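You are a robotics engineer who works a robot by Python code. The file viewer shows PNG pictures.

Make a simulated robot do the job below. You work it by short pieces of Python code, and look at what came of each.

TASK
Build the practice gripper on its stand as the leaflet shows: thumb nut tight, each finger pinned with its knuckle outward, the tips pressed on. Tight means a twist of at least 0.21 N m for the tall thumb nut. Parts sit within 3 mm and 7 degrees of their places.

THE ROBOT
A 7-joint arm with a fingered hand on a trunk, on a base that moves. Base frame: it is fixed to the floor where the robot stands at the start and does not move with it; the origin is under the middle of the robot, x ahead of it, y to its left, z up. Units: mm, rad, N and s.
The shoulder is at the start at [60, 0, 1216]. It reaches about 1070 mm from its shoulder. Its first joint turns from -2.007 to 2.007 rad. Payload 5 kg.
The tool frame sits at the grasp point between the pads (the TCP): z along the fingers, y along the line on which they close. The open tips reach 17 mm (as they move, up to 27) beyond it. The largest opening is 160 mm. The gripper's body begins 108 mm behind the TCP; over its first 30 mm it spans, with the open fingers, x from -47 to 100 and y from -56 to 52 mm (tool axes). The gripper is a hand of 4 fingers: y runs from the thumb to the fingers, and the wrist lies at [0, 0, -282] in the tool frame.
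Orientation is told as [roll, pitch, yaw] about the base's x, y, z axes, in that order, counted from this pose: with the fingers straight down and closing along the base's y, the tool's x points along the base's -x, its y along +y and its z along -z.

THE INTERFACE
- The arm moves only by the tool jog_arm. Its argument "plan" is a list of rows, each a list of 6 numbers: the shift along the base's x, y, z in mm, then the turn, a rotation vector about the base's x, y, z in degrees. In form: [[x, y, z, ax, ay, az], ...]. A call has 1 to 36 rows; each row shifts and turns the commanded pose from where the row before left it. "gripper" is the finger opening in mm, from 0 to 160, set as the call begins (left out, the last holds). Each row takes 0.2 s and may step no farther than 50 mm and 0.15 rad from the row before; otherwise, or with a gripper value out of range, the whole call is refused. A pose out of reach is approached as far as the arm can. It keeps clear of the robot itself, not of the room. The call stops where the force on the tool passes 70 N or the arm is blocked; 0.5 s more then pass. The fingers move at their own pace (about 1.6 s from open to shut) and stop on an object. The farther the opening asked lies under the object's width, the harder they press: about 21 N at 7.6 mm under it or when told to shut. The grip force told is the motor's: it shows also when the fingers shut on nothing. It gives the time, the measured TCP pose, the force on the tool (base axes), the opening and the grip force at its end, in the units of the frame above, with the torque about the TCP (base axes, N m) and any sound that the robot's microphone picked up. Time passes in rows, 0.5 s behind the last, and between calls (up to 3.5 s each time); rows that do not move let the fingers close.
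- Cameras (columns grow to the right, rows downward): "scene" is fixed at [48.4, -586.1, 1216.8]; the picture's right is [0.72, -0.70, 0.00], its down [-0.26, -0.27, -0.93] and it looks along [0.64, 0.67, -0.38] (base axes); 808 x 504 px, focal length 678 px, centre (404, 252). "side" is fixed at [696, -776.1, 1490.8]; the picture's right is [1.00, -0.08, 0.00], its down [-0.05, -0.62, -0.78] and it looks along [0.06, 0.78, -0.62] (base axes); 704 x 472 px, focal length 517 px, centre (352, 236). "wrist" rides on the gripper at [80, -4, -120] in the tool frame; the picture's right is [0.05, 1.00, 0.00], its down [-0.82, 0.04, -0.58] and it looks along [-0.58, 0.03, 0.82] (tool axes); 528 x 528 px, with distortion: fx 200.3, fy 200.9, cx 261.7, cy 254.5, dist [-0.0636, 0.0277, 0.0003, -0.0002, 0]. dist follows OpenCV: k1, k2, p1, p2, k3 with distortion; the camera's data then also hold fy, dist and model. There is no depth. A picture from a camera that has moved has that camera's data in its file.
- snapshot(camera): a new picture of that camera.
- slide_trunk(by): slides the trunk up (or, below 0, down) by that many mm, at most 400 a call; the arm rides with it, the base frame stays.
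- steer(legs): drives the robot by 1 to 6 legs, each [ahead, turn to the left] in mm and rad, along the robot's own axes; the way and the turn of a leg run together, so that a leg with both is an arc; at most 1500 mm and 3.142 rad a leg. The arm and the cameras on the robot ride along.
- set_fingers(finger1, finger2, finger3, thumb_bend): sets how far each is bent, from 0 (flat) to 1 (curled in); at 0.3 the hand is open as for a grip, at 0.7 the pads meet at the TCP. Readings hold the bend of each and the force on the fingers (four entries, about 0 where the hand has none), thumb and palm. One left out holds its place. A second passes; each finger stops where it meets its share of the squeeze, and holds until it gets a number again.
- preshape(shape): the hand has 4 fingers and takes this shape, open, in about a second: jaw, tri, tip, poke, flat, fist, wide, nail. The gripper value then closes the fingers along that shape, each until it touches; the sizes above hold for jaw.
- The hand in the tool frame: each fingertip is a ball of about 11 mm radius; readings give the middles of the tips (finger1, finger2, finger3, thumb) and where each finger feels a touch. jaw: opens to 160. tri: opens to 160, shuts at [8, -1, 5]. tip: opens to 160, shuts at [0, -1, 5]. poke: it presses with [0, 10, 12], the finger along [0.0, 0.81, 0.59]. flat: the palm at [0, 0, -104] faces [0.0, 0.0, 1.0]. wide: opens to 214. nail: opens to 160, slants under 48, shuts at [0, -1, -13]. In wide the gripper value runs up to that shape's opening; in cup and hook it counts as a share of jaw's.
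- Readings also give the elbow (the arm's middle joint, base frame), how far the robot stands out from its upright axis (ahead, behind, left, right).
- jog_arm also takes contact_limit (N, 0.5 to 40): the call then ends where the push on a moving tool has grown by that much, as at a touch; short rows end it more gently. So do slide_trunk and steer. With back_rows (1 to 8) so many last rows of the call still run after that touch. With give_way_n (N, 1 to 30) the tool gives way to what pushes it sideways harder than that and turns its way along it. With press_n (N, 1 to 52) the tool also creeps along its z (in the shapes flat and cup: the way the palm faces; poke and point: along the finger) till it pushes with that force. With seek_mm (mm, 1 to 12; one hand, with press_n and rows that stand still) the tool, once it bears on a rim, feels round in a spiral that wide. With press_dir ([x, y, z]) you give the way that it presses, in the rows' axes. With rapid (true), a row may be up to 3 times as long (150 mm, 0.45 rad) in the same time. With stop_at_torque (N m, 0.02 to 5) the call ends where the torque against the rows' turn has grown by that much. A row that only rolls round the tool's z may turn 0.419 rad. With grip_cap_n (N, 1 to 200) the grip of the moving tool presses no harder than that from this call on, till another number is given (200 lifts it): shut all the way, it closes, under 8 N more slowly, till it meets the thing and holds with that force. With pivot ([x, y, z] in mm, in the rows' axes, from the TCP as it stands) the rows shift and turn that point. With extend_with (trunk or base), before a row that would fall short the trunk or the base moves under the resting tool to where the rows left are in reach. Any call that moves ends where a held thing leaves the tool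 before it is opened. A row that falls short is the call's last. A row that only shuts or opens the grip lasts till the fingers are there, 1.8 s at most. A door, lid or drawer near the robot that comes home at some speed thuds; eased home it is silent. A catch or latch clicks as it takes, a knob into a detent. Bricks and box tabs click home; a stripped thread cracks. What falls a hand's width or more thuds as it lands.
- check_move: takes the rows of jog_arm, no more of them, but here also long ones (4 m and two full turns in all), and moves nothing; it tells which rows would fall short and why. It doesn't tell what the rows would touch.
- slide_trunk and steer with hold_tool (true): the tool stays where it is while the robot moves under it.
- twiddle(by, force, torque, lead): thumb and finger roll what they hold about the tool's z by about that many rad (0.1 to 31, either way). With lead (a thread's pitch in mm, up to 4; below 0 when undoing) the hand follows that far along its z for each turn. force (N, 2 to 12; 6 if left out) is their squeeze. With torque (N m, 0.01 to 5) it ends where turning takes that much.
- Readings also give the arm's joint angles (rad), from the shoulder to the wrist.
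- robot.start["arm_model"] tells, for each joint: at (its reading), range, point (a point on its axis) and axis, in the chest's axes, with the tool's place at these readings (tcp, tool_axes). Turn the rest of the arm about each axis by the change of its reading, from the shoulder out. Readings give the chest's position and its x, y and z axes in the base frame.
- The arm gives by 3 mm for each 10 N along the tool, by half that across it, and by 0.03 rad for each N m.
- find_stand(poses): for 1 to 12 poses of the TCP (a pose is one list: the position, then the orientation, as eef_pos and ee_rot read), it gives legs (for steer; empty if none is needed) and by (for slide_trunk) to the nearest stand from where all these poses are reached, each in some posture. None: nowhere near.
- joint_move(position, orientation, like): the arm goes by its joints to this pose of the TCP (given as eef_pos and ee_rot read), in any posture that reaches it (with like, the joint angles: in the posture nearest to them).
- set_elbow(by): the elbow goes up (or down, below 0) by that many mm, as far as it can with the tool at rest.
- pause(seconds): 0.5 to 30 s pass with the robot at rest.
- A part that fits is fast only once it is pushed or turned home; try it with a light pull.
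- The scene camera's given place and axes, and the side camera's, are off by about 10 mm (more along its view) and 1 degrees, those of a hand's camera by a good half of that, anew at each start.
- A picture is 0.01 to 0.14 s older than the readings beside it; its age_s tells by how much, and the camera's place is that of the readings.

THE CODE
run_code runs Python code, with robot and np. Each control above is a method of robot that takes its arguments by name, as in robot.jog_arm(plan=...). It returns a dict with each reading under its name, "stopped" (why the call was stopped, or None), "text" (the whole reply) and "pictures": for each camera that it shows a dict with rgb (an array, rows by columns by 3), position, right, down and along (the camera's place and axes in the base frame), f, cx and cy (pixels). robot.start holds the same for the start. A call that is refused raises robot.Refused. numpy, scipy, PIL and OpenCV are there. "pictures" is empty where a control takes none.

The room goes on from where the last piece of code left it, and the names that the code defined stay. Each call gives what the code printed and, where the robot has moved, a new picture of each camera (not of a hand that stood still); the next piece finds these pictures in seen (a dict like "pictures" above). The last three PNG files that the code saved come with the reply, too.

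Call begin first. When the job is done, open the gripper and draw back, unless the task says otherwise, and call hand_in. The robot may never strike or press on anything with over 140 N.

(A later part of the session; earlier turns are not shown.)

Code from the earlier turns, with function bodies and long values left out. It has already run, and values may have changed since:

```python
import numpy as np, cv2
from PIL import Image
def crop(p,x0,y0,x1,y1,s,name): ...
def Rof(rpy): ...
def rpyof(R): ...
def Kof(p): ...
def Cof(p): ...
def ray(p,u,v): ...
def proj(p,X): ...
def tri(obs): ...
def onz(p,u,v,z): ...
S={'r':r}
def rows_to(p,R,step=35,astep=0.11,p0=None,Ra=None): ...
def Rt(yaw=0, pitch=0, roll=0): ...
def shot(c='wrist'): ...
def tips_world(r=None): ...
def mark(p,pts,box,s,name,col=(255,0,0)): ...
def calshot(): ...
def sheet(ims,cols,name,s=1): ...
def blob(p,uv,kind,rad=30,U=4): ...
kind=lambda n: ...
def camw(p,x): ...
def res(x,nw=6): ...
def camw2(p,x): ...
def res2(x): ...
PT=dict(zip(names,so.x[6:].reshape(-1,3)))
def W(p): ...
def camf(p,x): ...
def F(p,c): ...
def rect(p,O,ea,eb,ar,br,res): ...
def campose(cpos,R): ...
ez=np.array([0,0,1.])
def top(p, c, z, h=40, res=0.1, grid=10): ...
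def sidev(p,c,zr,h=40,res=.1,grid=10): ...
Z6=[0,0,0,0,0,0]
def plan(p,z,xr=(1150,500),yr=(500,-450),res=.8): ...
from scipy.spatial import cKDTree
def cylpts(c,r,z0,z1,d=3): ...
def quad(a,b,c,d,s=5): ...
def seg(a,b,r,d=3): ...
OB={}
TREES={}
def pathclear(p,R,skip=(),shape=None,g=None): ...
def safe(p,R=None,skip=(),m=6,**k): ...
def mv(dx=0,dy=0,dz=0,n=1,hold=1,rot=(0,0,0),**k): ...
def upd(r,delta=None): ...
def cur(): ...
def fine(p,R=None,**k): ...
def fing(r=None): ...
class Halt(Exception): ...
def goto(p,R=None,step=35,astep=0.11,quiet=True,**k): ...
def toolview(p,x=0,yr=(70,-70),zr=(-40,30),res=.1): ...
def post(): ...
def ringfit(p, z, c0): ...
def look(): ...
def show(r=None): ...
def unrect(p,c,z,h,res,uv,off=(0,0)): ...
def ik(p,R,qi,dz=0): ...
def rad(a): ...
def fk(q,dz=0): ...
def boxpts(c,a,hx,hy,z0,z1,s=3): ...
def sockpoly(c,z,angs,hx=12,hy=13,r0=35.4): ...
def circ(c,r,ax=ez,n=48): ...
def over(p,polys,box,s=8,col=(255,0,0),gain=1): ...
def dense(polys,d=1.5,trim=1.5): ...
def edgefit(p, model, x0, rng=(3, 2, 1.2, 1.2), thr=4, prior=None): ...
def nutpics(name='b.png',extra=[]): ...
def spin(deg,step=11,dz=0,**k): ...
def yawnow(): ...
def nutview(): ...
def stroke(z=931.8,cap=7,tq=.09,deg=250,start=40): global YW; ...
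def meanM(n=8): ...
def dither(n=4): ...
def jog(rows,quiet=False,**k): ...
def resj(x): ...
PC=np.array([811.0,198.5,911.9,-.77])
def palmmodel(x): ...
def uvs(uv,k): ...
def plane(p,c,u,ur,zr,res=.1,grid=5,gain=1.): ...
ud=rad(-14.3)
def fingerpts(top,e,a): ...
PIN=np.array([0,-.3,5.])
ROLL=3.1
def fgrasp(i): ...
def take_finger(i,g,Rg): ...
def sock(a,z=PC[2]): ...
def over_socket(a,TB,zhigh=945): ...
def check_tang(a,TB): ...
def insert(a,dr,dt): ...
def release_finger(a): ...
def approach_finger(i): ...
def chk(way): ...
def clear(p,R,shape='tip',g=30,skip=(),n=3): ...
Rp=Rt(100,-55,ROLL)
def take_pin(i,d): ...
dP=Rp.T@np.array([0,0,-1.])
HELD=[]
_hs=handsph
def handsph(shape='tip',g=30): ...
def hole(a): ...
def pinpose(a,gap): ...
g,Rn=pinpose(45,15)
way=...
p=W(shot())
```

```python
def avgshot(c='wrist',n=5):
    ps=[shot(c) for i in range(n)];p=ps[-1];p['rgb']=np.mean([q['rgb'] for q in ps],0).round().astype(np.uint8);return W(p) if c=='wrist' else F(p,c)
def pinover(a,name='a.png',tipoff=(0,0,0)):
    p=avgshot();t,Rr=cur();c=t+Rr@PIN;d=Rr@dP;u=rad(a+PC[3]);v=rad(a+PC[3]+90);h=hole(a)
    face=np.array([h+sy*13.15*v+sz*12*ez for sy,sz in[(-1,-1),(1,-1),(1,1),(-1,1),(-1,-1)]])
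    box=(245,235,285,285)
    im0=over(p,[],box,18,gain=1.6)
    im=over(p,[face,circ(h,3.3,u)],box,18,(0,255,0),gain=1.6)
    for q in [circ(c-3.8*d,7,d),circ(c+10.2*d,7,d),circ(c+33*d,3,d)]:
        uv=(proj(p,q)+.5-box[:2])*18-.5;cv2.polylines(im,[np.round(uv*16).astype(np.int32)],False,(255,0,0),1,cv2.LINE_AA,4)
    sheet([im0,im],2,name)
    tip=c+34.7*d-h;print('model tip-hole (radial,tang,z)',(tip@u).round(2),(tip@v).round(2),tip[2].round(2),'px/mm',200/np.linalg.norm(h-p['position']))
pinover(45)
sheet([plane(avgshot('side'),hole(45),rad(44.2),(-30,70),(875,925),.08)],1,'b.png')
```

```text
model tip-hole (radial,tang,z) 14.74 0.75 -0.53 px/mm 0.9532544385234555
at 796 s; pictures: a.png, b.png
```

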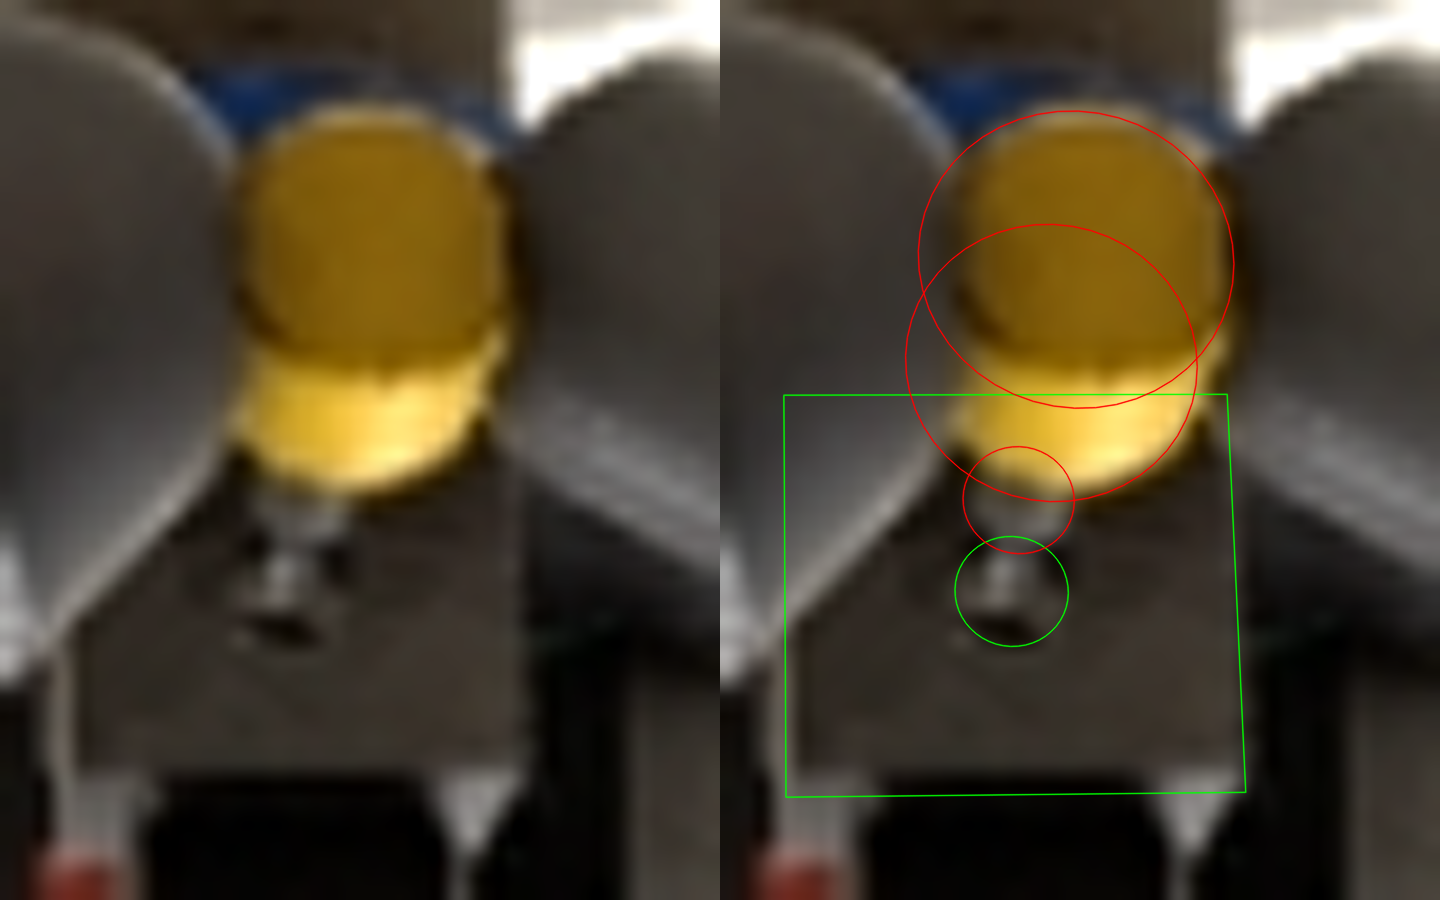

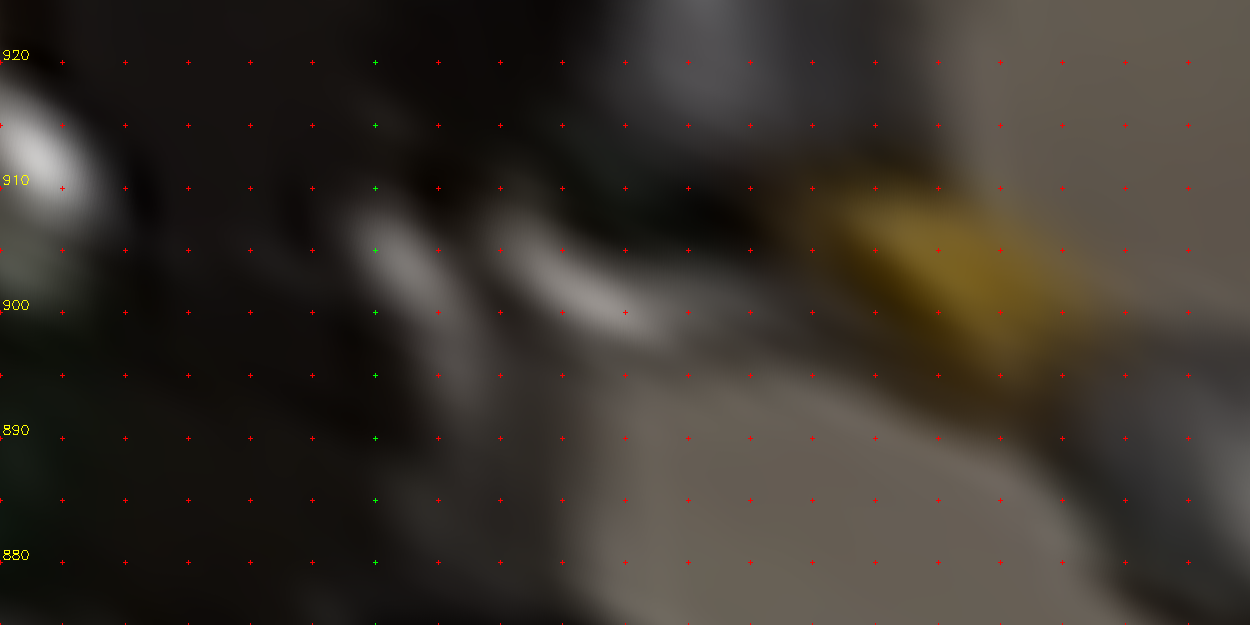

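```python
def tipgap(a):
    t,Rr=cur();tip=t+Rr@(PIN+34.7*dP)-hole(a);return np.array([tip@rad(a+PC[3]),tip@rad(a+PC[3]+90),tip[2]])
def push(a,dist,lim,step=1.):
    n=min(36,int(np.ceil(dist/step)));r=mv(*(-dist*rad(a+PC[3])),n=n,hold=0,contact_limit=lim);fing();print('   tip',tipgap(a));return r
a=45
mv(*(-.5*rad(a+90)-9*rad(a+PC[3])),n=4)
pinover(a,'b.png')
r=push(a,20,3.5)
pinover(a)
```

```text
est=[876.3 262.6 903.5] pos=[876.6, 263.2, 903.3] rpy=[   3.   -35.  -136.2] F=[-0.8, 0.0, -0.4] M=[-0.02, 0.03, -0.01] w=10.3 ff=12.0
model tip-hole (radial,tang,z) 5.98 0.74 -0.61 px/mm 0.9931798029113789
est=[862.5 248.5 903.7] pos=[863.8, 247.9, 904.1] rpy=[   3.   -35.  -136.1] F=[0.3, 0.1, 0.5] M=[0.0, -0.02, -0.02] w=10.3 ff=11.8
   tips [[30.7, 98.2, 3.9], [-0.2, 15.2, 5.9], [-30.0, 95.6, 4.1], [-0.2, -16.0, 3.8]] ff [0.0, 10.0, 0.0, 0.0, 10.2, 0.0] touch [None, [-0.4, 7.6, 6.0], None, [0.5, -5.8, 4.3]]
   tip [-13.81   0.15  -0.45]
model tip-hole (radial,tang,z) -13.81 0.15 -0.45 px/mm 1.095912371801889
at 801 s; pictures: scene, wrist, side, b.png, a.png
```

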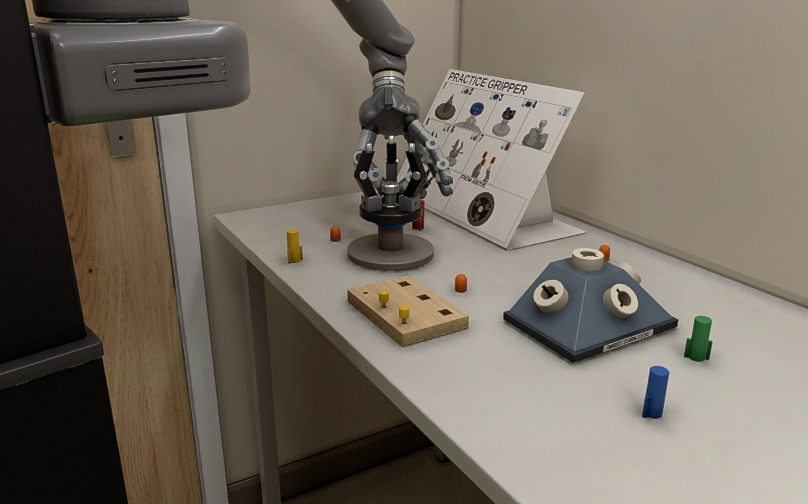

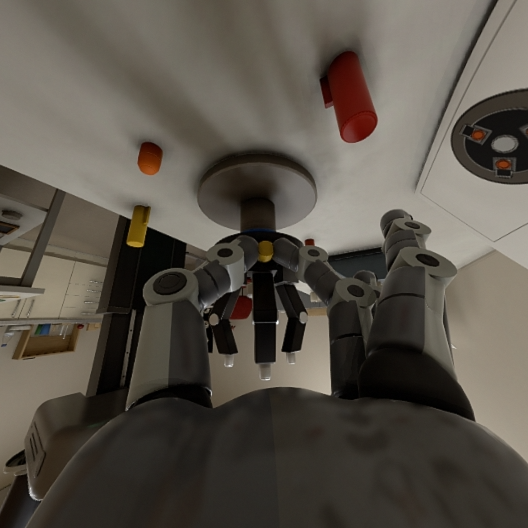

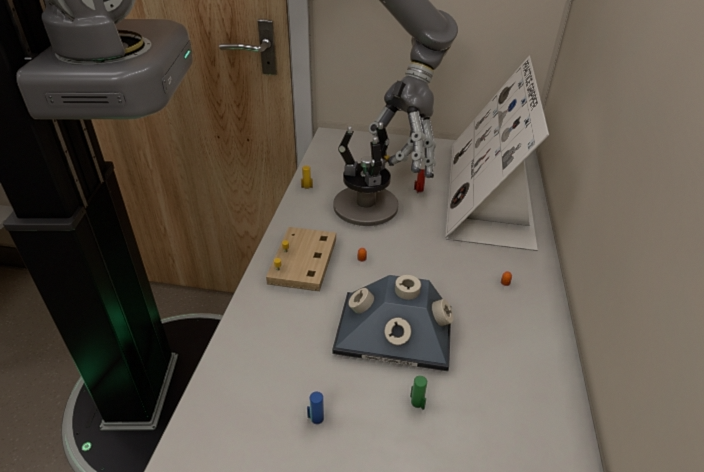

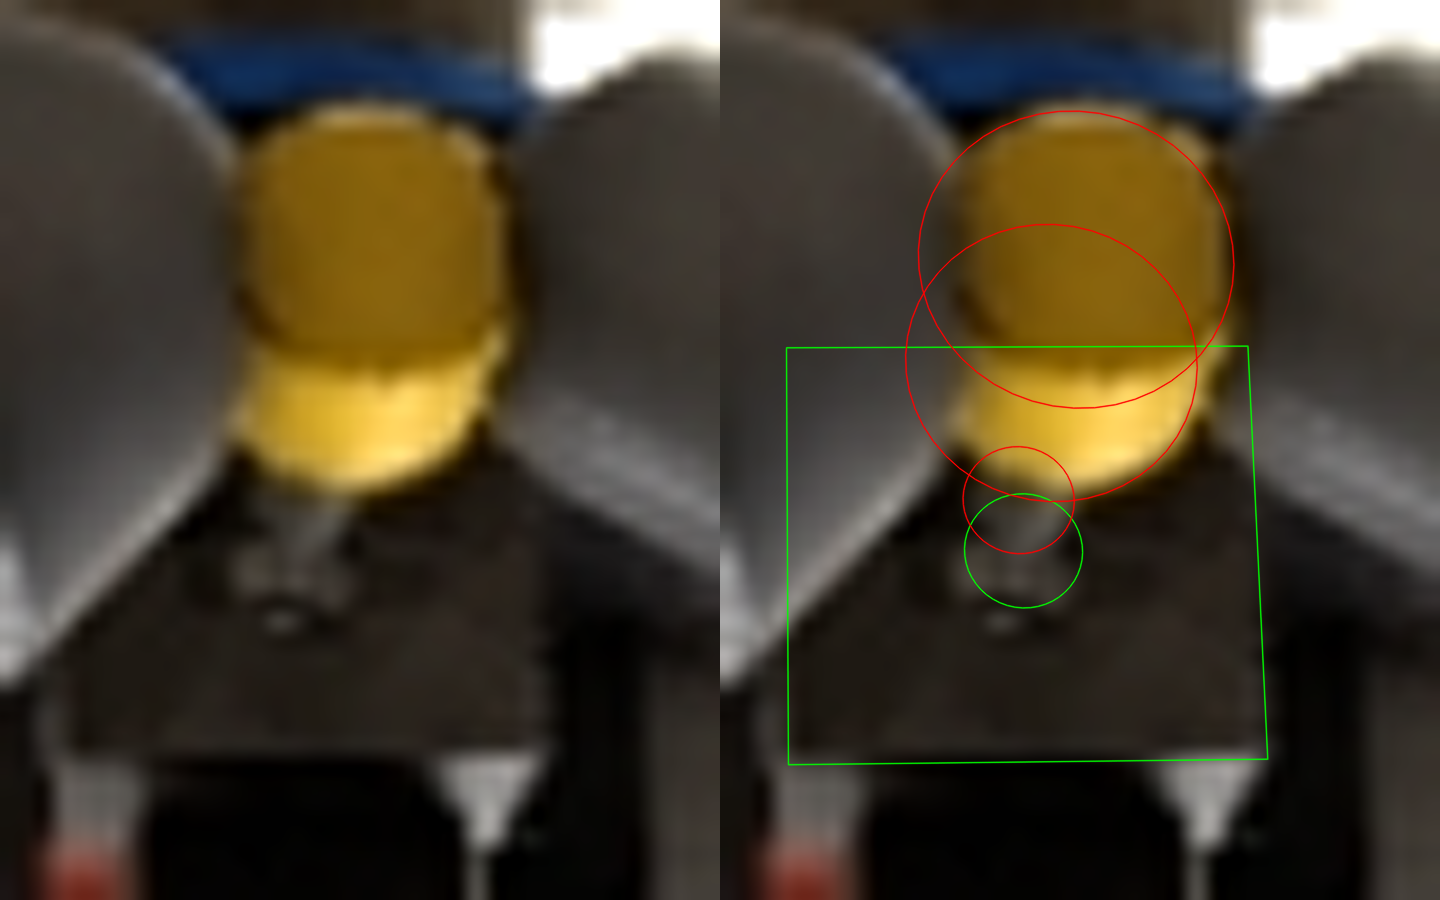

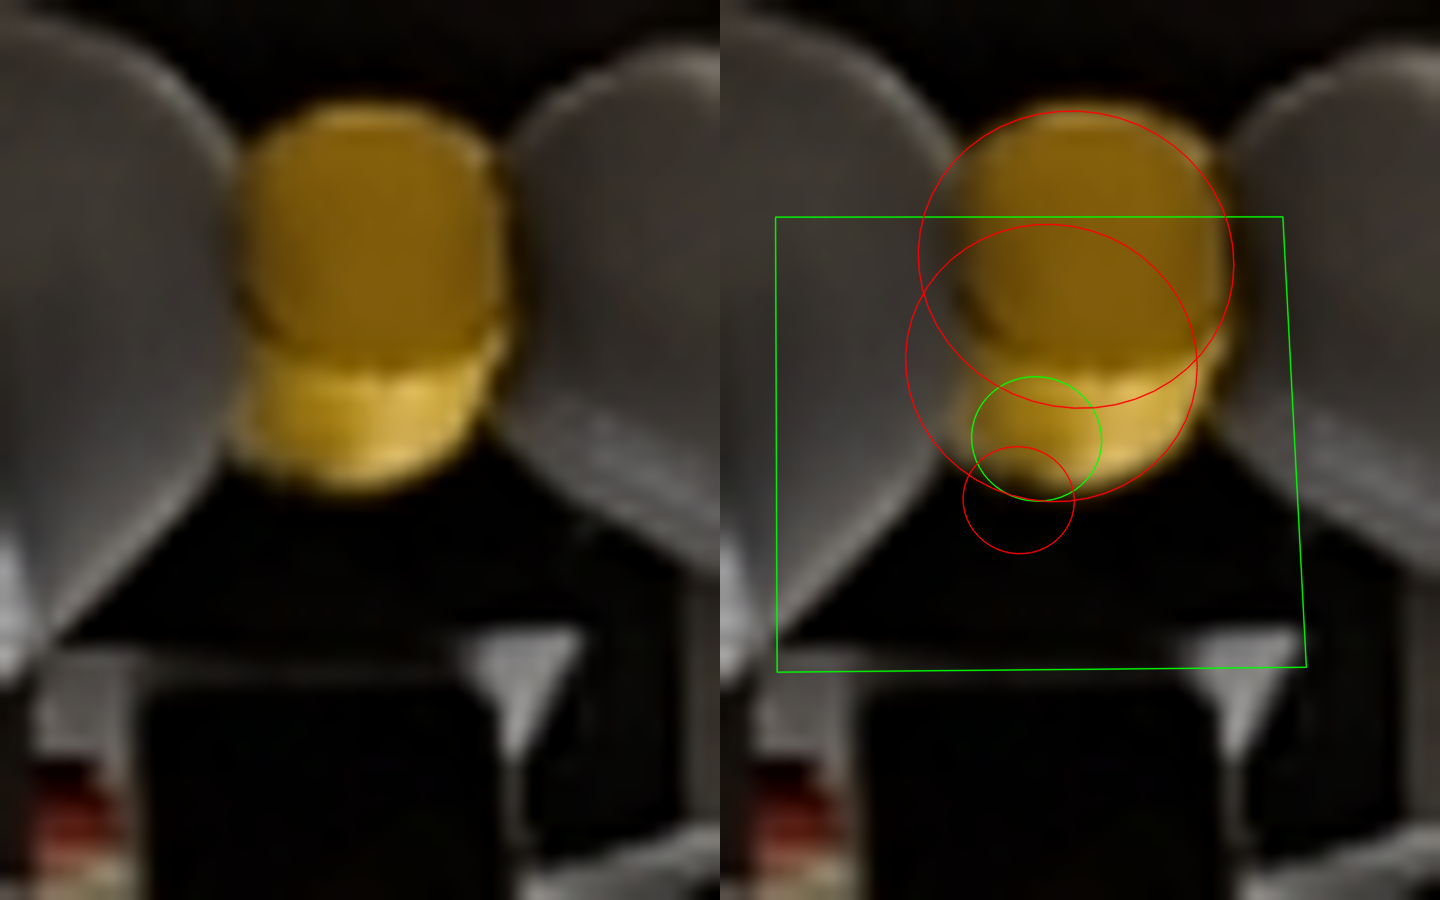

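```python
r=push(a,14,7,.6)
pinover(a)
```

```text
STOP: stopped in row 21: the force on the tool changed by as much as was asked; t | est=[856.8 242.8 903.9] pos=[856.8, 242.8, 904.6] rpy=[   3.   -35.  -136.1] F=[-0.3, 0.4, -0.8] M=[0.05, 0.0, 0.03] w=8.8 ff=11.7
   tips [[29.2, 94.7, 4.3], [-0.1, 10.0, 4.1], [-30.0, 95.6, 4.1], [-0.1, -14.2, 2.6]] ff [0.0, 8.3, 0.1, 0.0, 8.2, 0.0] touch [None, [0.1, 5.5, 3.9], None, [-0.6, -8.1, 3.0]]
   tip [-21.85   0.14  -0.19]
model tip-hole (radial,tang,z) -21.85 0.14 -0.19 px/mm 1.1431062840571804
at 806 s; pictures: scene, wrist, side, a.png
```

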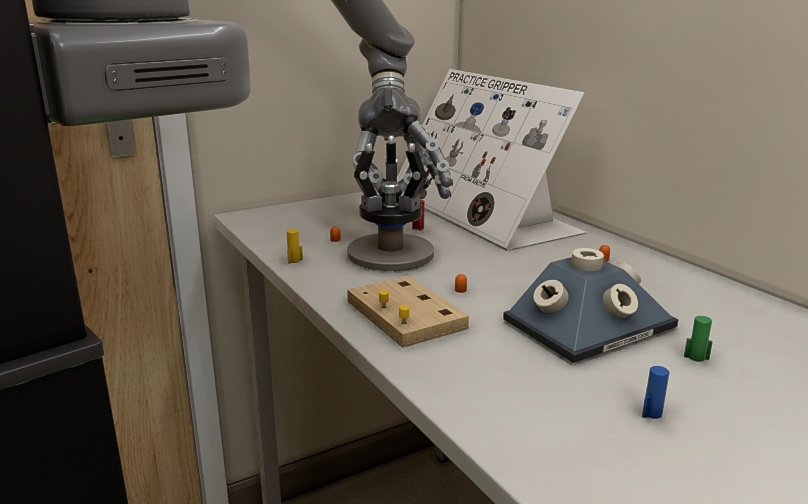

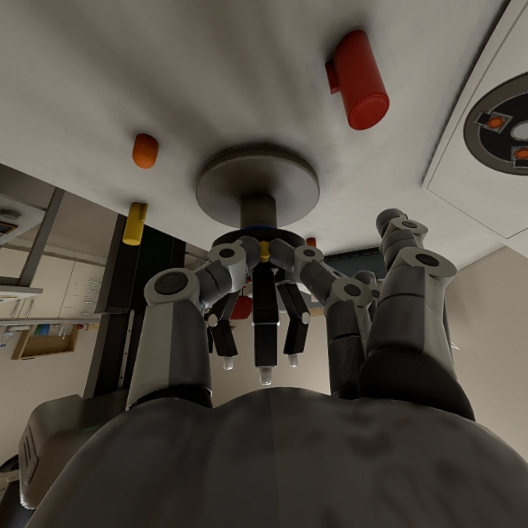

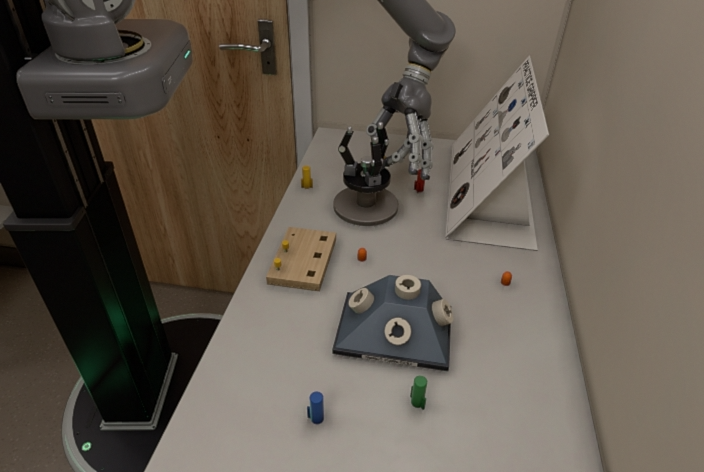

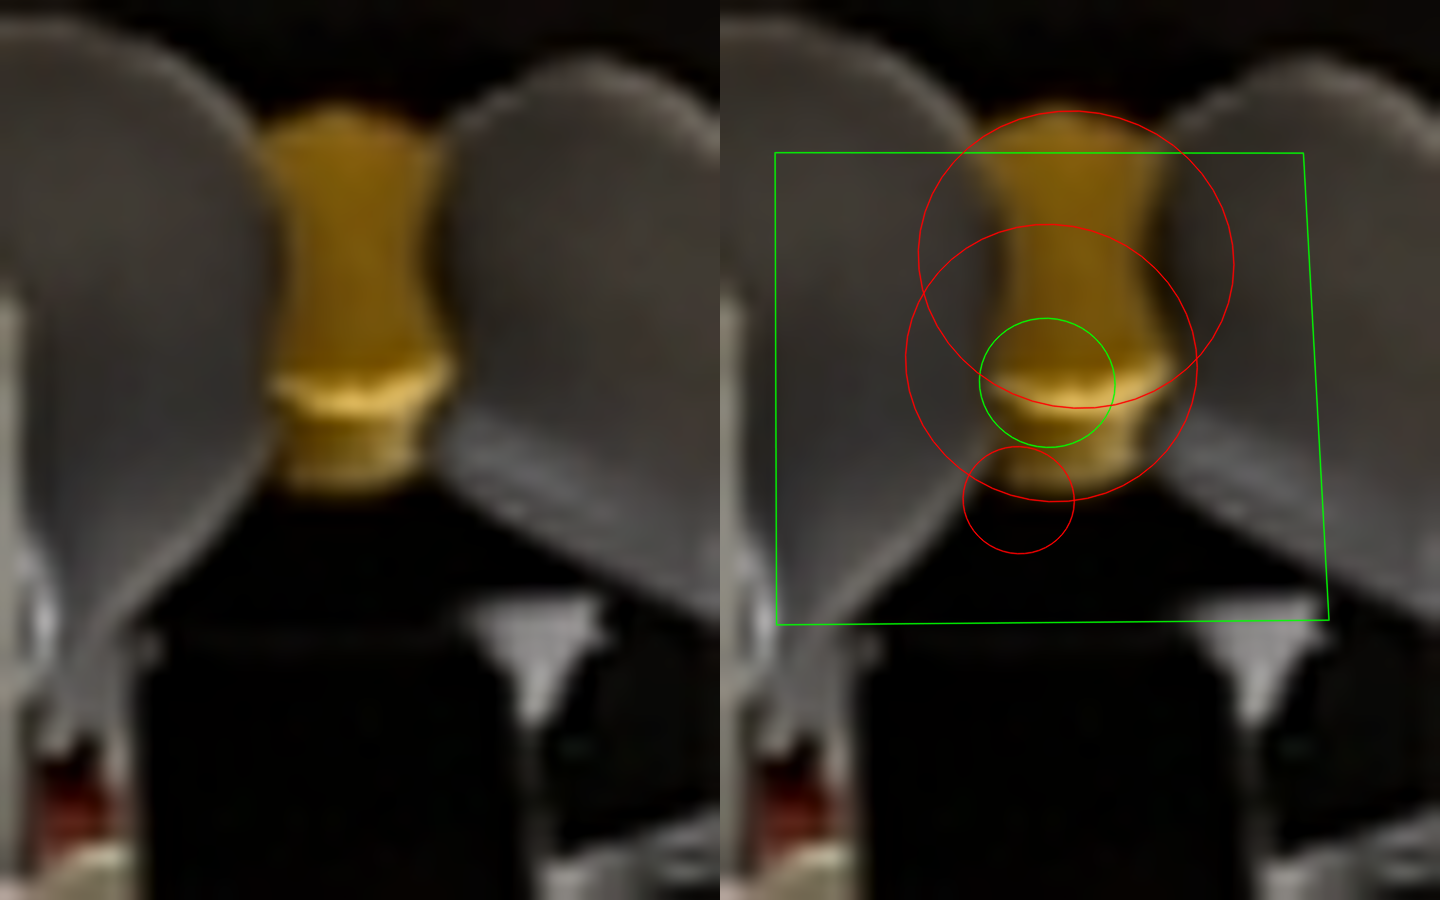

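```python
print(dP,PIN,ROLL,HELD,OB.keys())
show(); fing()
```

```text
[-0.82 -0.03  0.57] [ 0.  -0.3  5. ] 3.1 [array([[ -8.19,  -0.61,  10.73,   4.  ],
       [-16.38,  -0.92,  16.45,   4.  ],
       [-22.94,  -1.17,  21.04,   4.  ],
       [-27.03,  -1.32,  23.9 ,   4.  ]])] dict_keys(['leaflet', 'pyr', 'red', 'yellow', 'blue', 'green', 'tipA', 'tipB', 'tipC', 'stand', 'rack', 'p2', 'p3', 'wall', 'palmS', 'F45', 'F-75', 'F165'])
STOP: stopped in row 21: the force on the tool changed by as much as was asked; t | est=[856.8 242.8 903.9] pos=[856.8, 242.8, 904.6] rpy=[   3.   -35.  -136.1] F=[-0.3, 0.4, -0.8] M=[0.05, 0.0, 0.03] w=8.8 ff=11.7
   tips [[29.2, 94.7, 4.3], [-0.1, 10.0, 4.1], [-30.0, 95.6, 4.1], [-0.1, -14.2, 2.6]] ff [0.0, 8.3, 0.1, 0.0, 8.2, 0.0] touch [None, [0.1, 5.5, 3.9], None, [-0.6, -8.1, 3.0]]
at 806 s; pictures: none, as the robot has not moved
```

```python
jog([Z6]*4,gripper=26);fing()
HELD[:]=[]
u=rad(45+PC[3])
mv(*(12*u),n=4,contact_limit=4);fing()
p=avgshot()
from PIL import Image
Image.fromarray(p['rgb'].astype(np.uint8)[190:330,195:335]).resize((980,980),Image.BICUBIC).save('a.png')
```

```text
est=[856.8 242.8 903.9] pos=[856.9, 242.9, 904.6] rpy=[   3.   -35.  -136.1] F=[0.19, 0.23, -0.13] M=[0.01, 0.0, 0.0] w=26.7 ff=0.1
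   tips [[29.6, 120.5, -11.6], [-0.3, 23.8, 5.4], [-30.1, 124.1, -14.5], [0.2, -25.0, 4.4]] ff [0.1, 0.1, 0.1, 0.1, 0.1, 0.1] touch None
est=[865.3 250.6 904. ] pos=[865.0, 249.1, 904.0] rpy=[   3.2  -35.1 -136.1] F=[0.1, -0.4, 0.0] M=[0.02, 0.02, -0.02] w=26.7 ff=0.0
   tips [[30.4, 116.0, -6.6], [-0.3, 23.8, 5.4], [-30.1, 124.1, -14.5], [0.2, -25.0, 4.4]] ff [0.0, 0.0, 0.0, 0.1, 0.1, 0.0] touch None
at 809 s; pictures: scene, wrist, side, a.png
```

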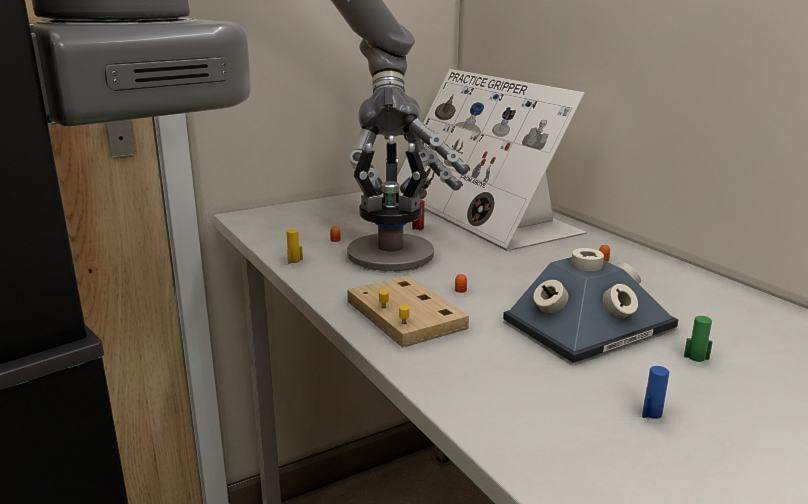

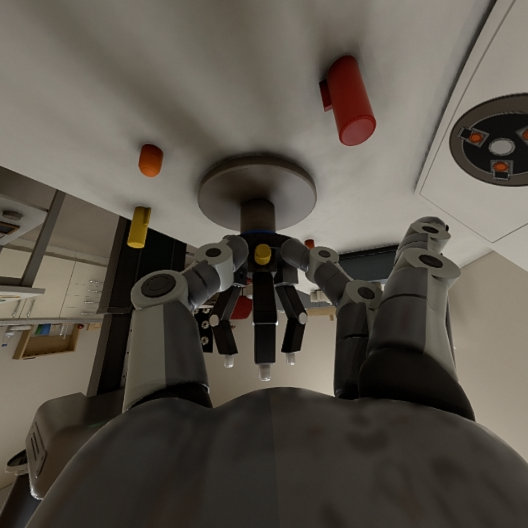

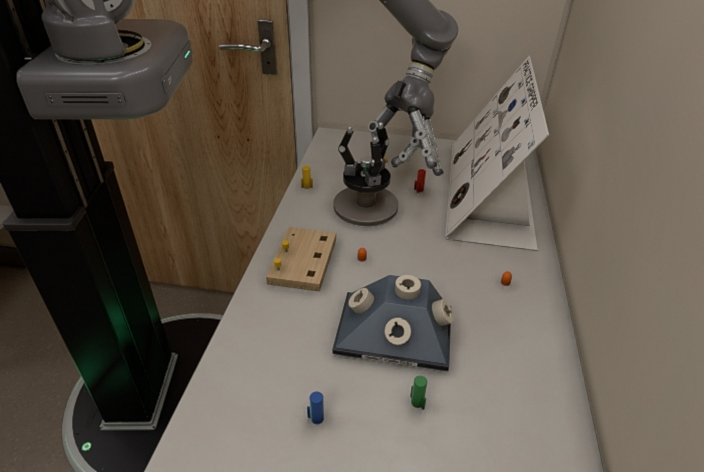

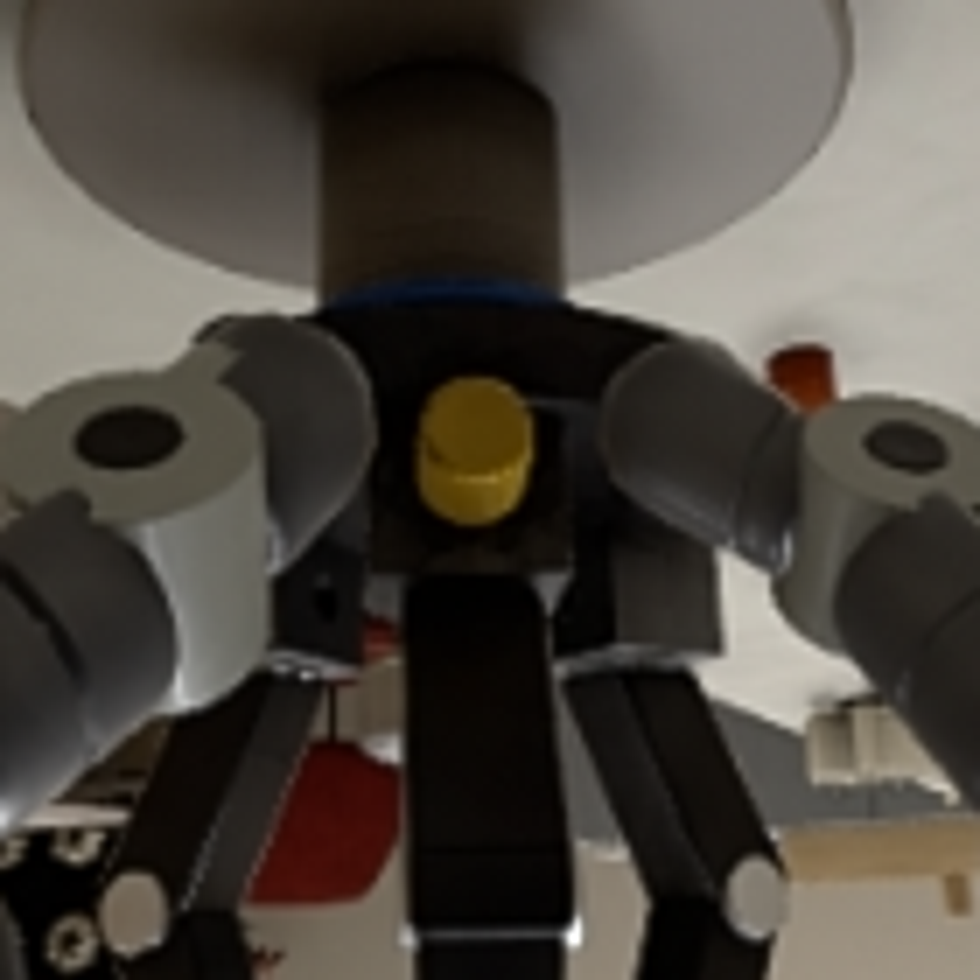

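```python
def pr(a):
    t,Rr=cur();c=t+Rr@PIN-np.r_[PC[:2],0];return np.array([c@rad(a+PC[3]),c@rad(a+PC[3]+90),c[2]])
mv(*(8*u),n=2,quiet=True)
jog([Z6]*6,gripper=0,grip_cap_n=20);fing();print(pr(45))
def creep(d,n,step=1.,lim=12,a=45,fn=None):
    for i in range(n):
        r=mv(*(step*np.array(d)),n=1,hold=2,quiet=True)
        Fo=np.array(r['eef_force'] if 'eef_force' in r else r['force'])
        print(i,pr(a).round(1),'F',Fo.round(1),'along',round(float(-Fo@d),1),r.get('sound'),[np.round(t,1).tolist() for t in (r['tips'][1],r['tips'][3])] if 'tips' in r else '')
        if -Fo@d>lim: break
print(S['r'].keys())
print(S['r']['text'])
```

```text
est=[870.8 256.1 904.2] pos=[870.3, 256.0, 904.7] rpy=[   3.2  -34.9 -136.1] F=[0.0, -0.04, -0.03] M=[0.02, -0.01, 0.02] w=0.0 ff=20.0
   tips [[30.2, 98.4, 2.8], [-0.4, 9.2, 6.1], [-29.9, 98.4, 3.0], [0.1, -8.3, 3.8]] ff [0.0, 0.1, 0.0, 0.0, 0.0, 0.0] touch None
[ 80.19  -0.37 900.09]
dict_keys(['stopped', 'text', 'clock', 'eef_pos', 'ee_rot', 'force', 'mean force', 'moment', 'width', 'finger_force', 'shape', 'bend', 'finger forces', 'fingertips', 'joint angles', 'elbow', "joints allow a turn about the tool's z of", 'trunk travel left (down, up)', 'robot x, y, heading', 'stands out', 'chest position', 'chest axes', 'pictures'])
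clock: 813.1
eef_pos: [870.3, 256.0, 904.7]
ee_rot: [0.055, -0.609, -2.376]
force: [-0.2, -0.7, 1.4]
mean force: [0.0, -0.04, -0.03]
moment: [0.02, -0.01, 0.02]
width: 0.0
finger_force: 20.0
shape: tip
bend: [0.24, 0.71, 0.24, 0.7]
finger forces: [0.0, 0.1, 0.0, 0.0, 0.0, 0.0]
fingertips: [[30.2, 98.4, 2.8], [-0.4, 9.2, 6.1], [-29.9, 98.4, 3.0], [0.1, -8.3, 3.8]]
joint angles: [-0.702, 1.276, -0.435, 1.173, -0.298, 1.552, 0.635]
elbow: [670.0, 331.7, 1381.8]
joints allow a turn about the tool's z of: [2.967, -4.014]
trunk travel left (down, up): [-912.0, 78.0]
robot x, y, heading: [294.3, 117.8, -0.052]
stands out: [724.0, 302.0, 358.0, 345.0]
chest position: [296.5, 117.6, 1303.9]
chest axes: [[0.9986, -0.0532, -0.0001], [0.0532, 0.9986, -0.0002], [0.0001, 0.0002, 1.0]]
at 813 s; pictures: scene, wrist, side
```

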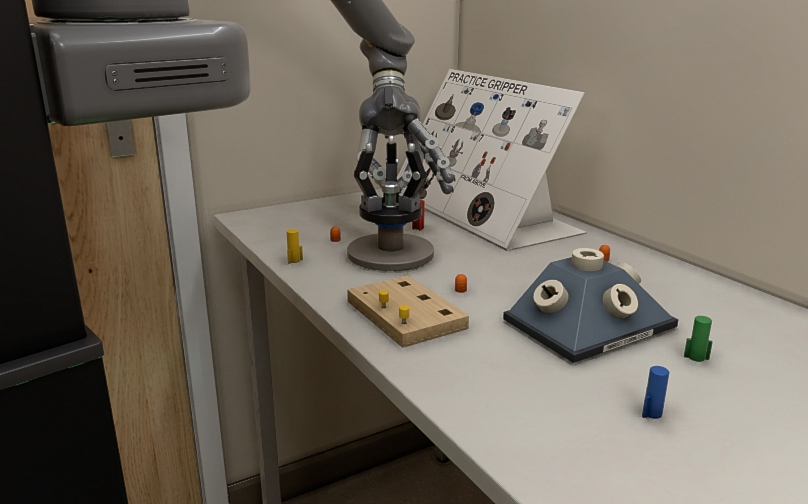

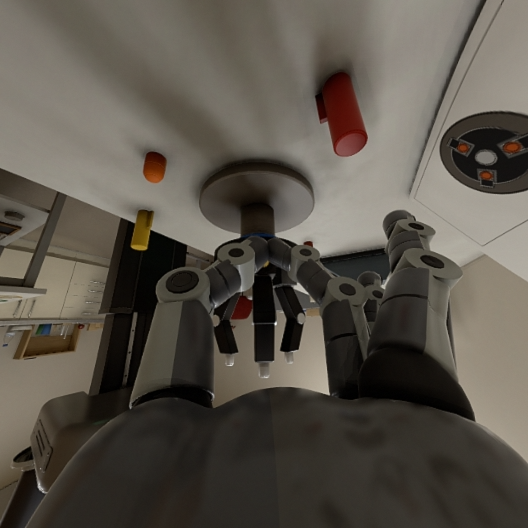

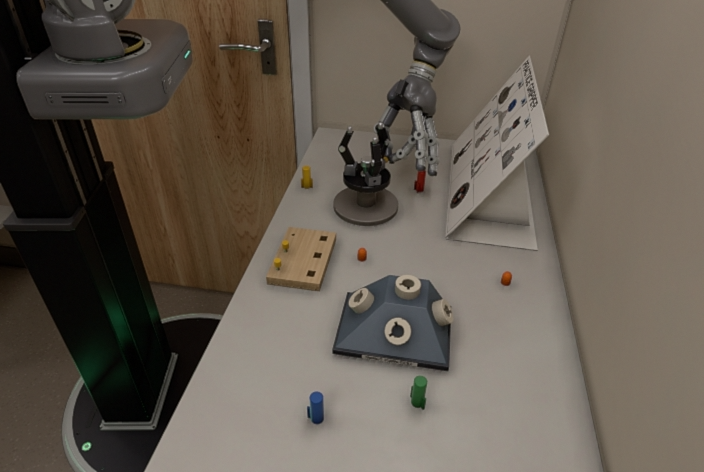

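```python
def creep(d,n,step=1.,lim=12,a=45):
    d=np.array(d)
    for i in range(n):
        r=mv(*(step*d),n=1,hold=2,quiet=True)
        Fo=np.array(r['mean force']);snd=[l for l in r['text'].split('\n') if 'sound' in l or 'click' in l]
        print(i,pr(a).round(1),'F',Fo.round(1),'along',round(float(-Fo@d),1),snd,r['fingertips'][1],r['fingertips'][3],r['stopped'])
        if -Fo@d>lim or r['stopped']: break
creep(-u,18,1.,10)
```

```text
0 [ 79.   -0.  900.3] F [-0.2 -0.4  0.3] along -0.4 [] [-0.4, 9.2, 6.1] [0.1, -8.3, 3.8] None
1 [ 77.9  -0.1 900. ] F [ 0.3  0.3 -0. ] along 0.4 [] [-0.4, 9.2, 6.1] [0.1, -8.3, 3.8] None
2 [ 77.1  -0.4 899.9] F [ 0.3 -0.  -0.1] along 0.2 [] [-0.4, 9.2, 6.1] [0.1, -8.3, 3.8] None
3 [ 76.4  -0.6 899.8] F [-0.2  0.2 -0.2] along 0.0 [] [-0.4, 9.2, 6.1] [0.1, -8.3, 3.8] None
4 [ 75.4  -0.5 899.9] F [-0.   0.   0.4] along -0.0 [] [-0.4, 9.2, 6.1] [0.1, -8.3, 3.8] None
5 [ 74.5  -0.4 900. ] F [ 0.1 -0.   0.1] along 0.1 [] [-0.4, 9.2, 6.1] [0.1, -8.3, 3.8] None
6 [ 73.7  -0.2 900.1] F [1.1 0.8 0. ] along 1.4 [] [-0.4, 9.2, 6.1] [0.1, -8.3, 3.8] None
7 [ 73.   -0.1 900.1] F [ 1.4  1.6 -0.1] along 2.2 [] [-0.4, 9.2, 6.1] [0.1, -8.3, 3.8] None
8 [ 72.2  -0.1 900.5] F [ 2.8  3.5 -0.4] along 4.4 [] [-0.4, 9.2, 6.1] [0.1, -8.3, 3.8] None
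9 [ 71.5  -0.  900.7] F [ 5.2  4.8 -0.2] along 7.0 [] [-0.4, 9.2, 6.1] [-0.1, -7.6, 2.6] None
10 [ 71.    0.1 900.9] F [4.9 4.6 0.5] along 6.7 [] [-0.4, 9.2, 6.1] [-0.1, -7.6, 2.6] None
11 [ 70.6   0.  901.1] F [6.7 6.2 0.6] along 9.1 [] [-0.4, 9.2, 6.1] [-0.1, -7.6, 2.6] None
12 [ 70.3   0.3 901.1] F [8.1 7.2 0.2] along 10.8 [] [-0.4, 9.2, 6.1] [-0.1, -7.6, 2.6] None
at 822 s; pictures: scene, wrist, side
```

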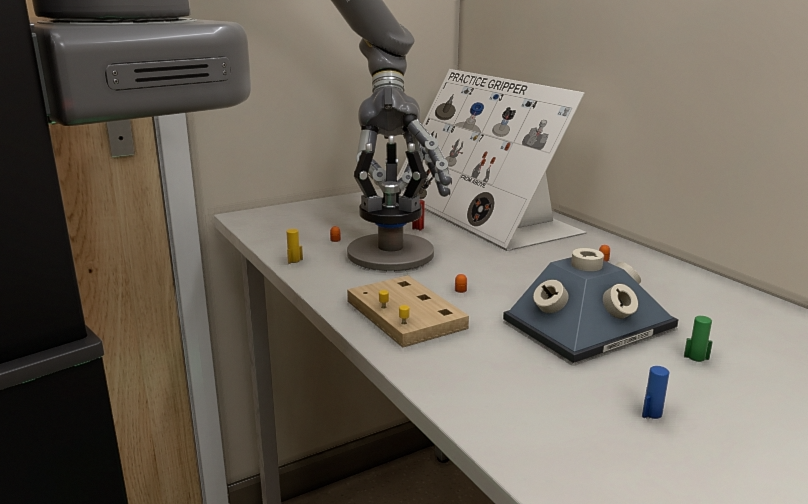

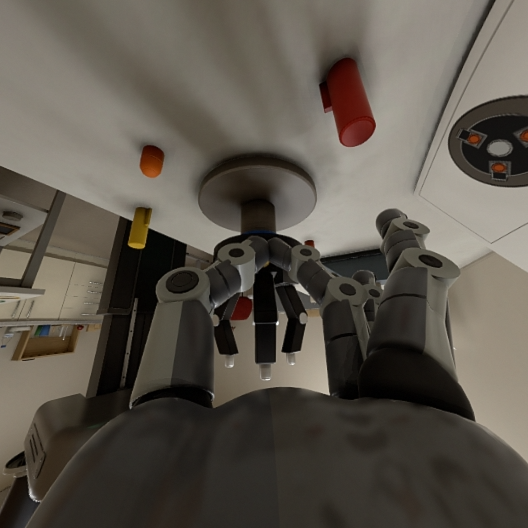

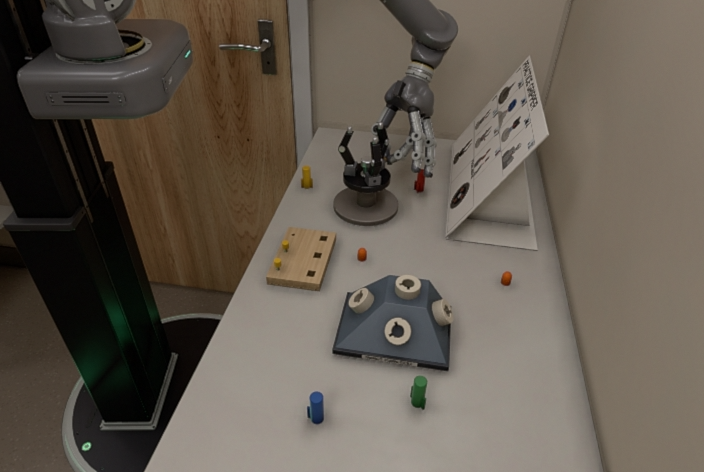

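```python
mv(*(8*u),n=4,quiet=True);print(pr(45));fing()
creep(-u,14,1.,15)
mv(*(12*u),n=4,quiet=True);print(pr(45));fing()
```

```text
[ 77.56   0.32 900.96]
   tips [[30.4, 94.1, 4.9], [-0.4, 9.2, 6.1], [-30.3, 93.4, 5.8], [-0.1, -7.6, 2.6]] ff [0.1, 0.1, 0.0, 0.0, 0.0, 0.0] touch None
0 [ 76.1   0.1 900.8] F [0.3 0.2 0.3] along 0.3 [] [-0.4, 9.2, 6.1] [-0.1, -7.6, 2.6] None
1 [ 74.8  -0.1 900.7] F [0.3 0.5 0.2] along 0.5 [] [-0.4, 9.2, 6.1] [-0.1, -7.6, 2.6] None
2 [ 73.7   0.  900.8] F [ 1.9  2.  -0.1] along 2.8 [] [-0.4, 9.2, 6.1] [-0.1, -7.6, 2.6] None
3 [ 72.9   0.2 900.9] F [ 3.3  2.8 -0.3] along 4.3 [] [-0.4, 9.2, 6.1] [-0.1, -7.6, 2.6] None
4 [ 71.9  -0.  900.7] F [ 5.3  4.6 -0.5] along 7.0 [] [-0.4, 9.2, 6.1] [-0.1, -7.6, 2.6] None
5 [ 71.1  -0.3 900.6] F [ 6.2  6.4 -1.1] along 8.9 [] [-0.4, 9.2, 6.1] [-0.1, -7.6, 2.6] None
6 [ 70.5  -0.4 900.6] F [7.6 7.3 0.1] along 10.6 [] [-0.4, 9.2, 6.1] [-0.1, -7.6, 2.6] None
7 [ 70.   -0.4 900.6] F [9.  8.3 0.1] along 12.3 [] [-0.4, 9.2, 6.1] [-0.1, -7.6, 2.6] None
8 [ 69.7  -0.4 900.6] F [ 9.   8.  -0.2] along 12.0 [] [-0.4, 9.2, 6.1] [-0.1, -7.6, 2.6] None
9 [ 72.2   0.3 900.7] F [10.6  9.5 -0.5] along 14.2 [] [-0.4, 9.2, 6.1] [-0.1, -7.6, 2.6] None
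10 [ 71.3   0.6 900.8] F [10.6 10.5 -0.5] along 14.9 [] [-0.4, 9.2, 6.1] [-0.1, -7.6, 2.6] None
11 [ 70.6   0.6 900.9] F [11.  11.7 -0.4] along 16.0 [] [-0.4, 9.2, 6.1] [-0.1, -7.6, 2.6] None
[ 73.66  -0.91 900.79]
   tips [[30.4, 94.1, 4.9], [-0.4, 9.2, 6.1], [-30.3, 93.4, 5.8], [-0.1, -7.6, 2.6]] ff [0.1, 0.1, 0.1, 0.0, 0.0, 0.0] touch None
at 833 s; pictures: scene, wrist, side
```

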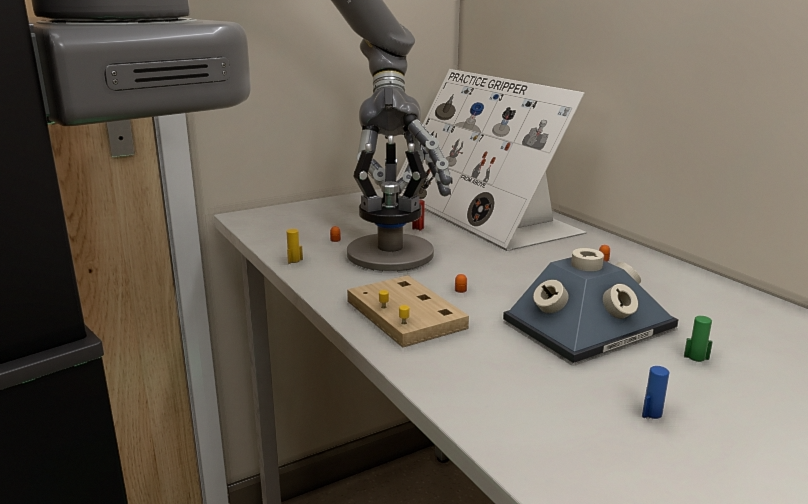

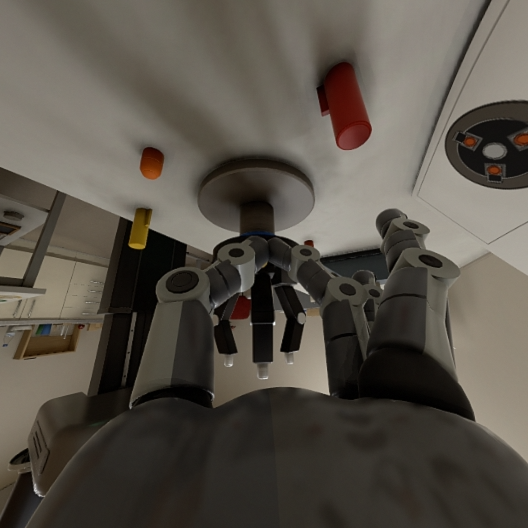

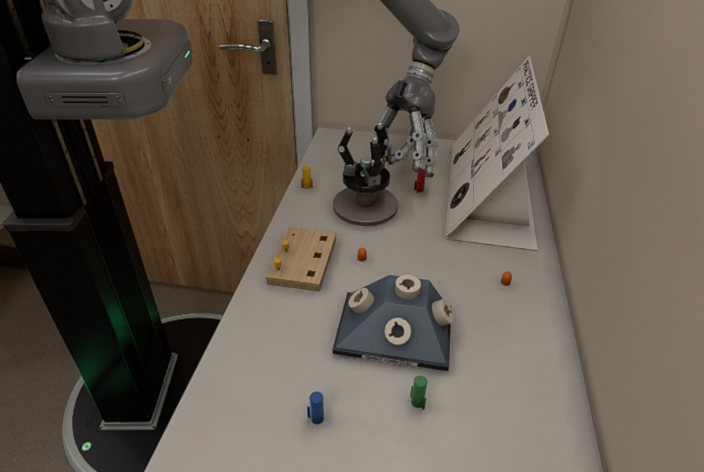

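```python
mv(*(5*u),n=2,quiet=True)
r=jog([Z6]*4,gripper=40);upd(r,'reset');dither(6);print(pr(45))
def seat(a,p,name='a.png',gaps=(0,),s=None,hw=16,gain=1.8):
    u=rad(a+PC[3]);v=rad(a+PC[3]+90);h=hole(a)
    face=np.array([h+sy*13.15*v+sz*12*ez for sy,sz in[(-1,-1),(1,-1),(1,1),(-1,1),(-1,-1)]])
    c=proj(p,np.array([h+7*u]))[0].round().astype(int);box=(c[0]-hw,c[1]-hw,c[0]+hw,c[1]+hw);s=s or 700//(2*hw)
    ims=[over(p,[],box,s,gain=gain)]
    for g in gaps: ims.append(over(p,[face,circ(h+g*u,7,u),circ(h+(14+g)*u,7,u)],box,s,(0,255,0),gain=gain))
    sheet(ims,len(ims),name)
seat(45,avgshot(),hw=22)
```

```text
est=[869.9 255.4 904.8] pos=[869.6, 255.9, 904.6] rpy=[   3.1  -34.9 -136.1] F=[-0.04, -0.23, -0.09] M=[0.02, 0.0, -0.03] w=38.8 ff=0.1
[ 79.72  -0.81 899.76]
at 839 s; pictures: scene, wrist, side, a.png
```

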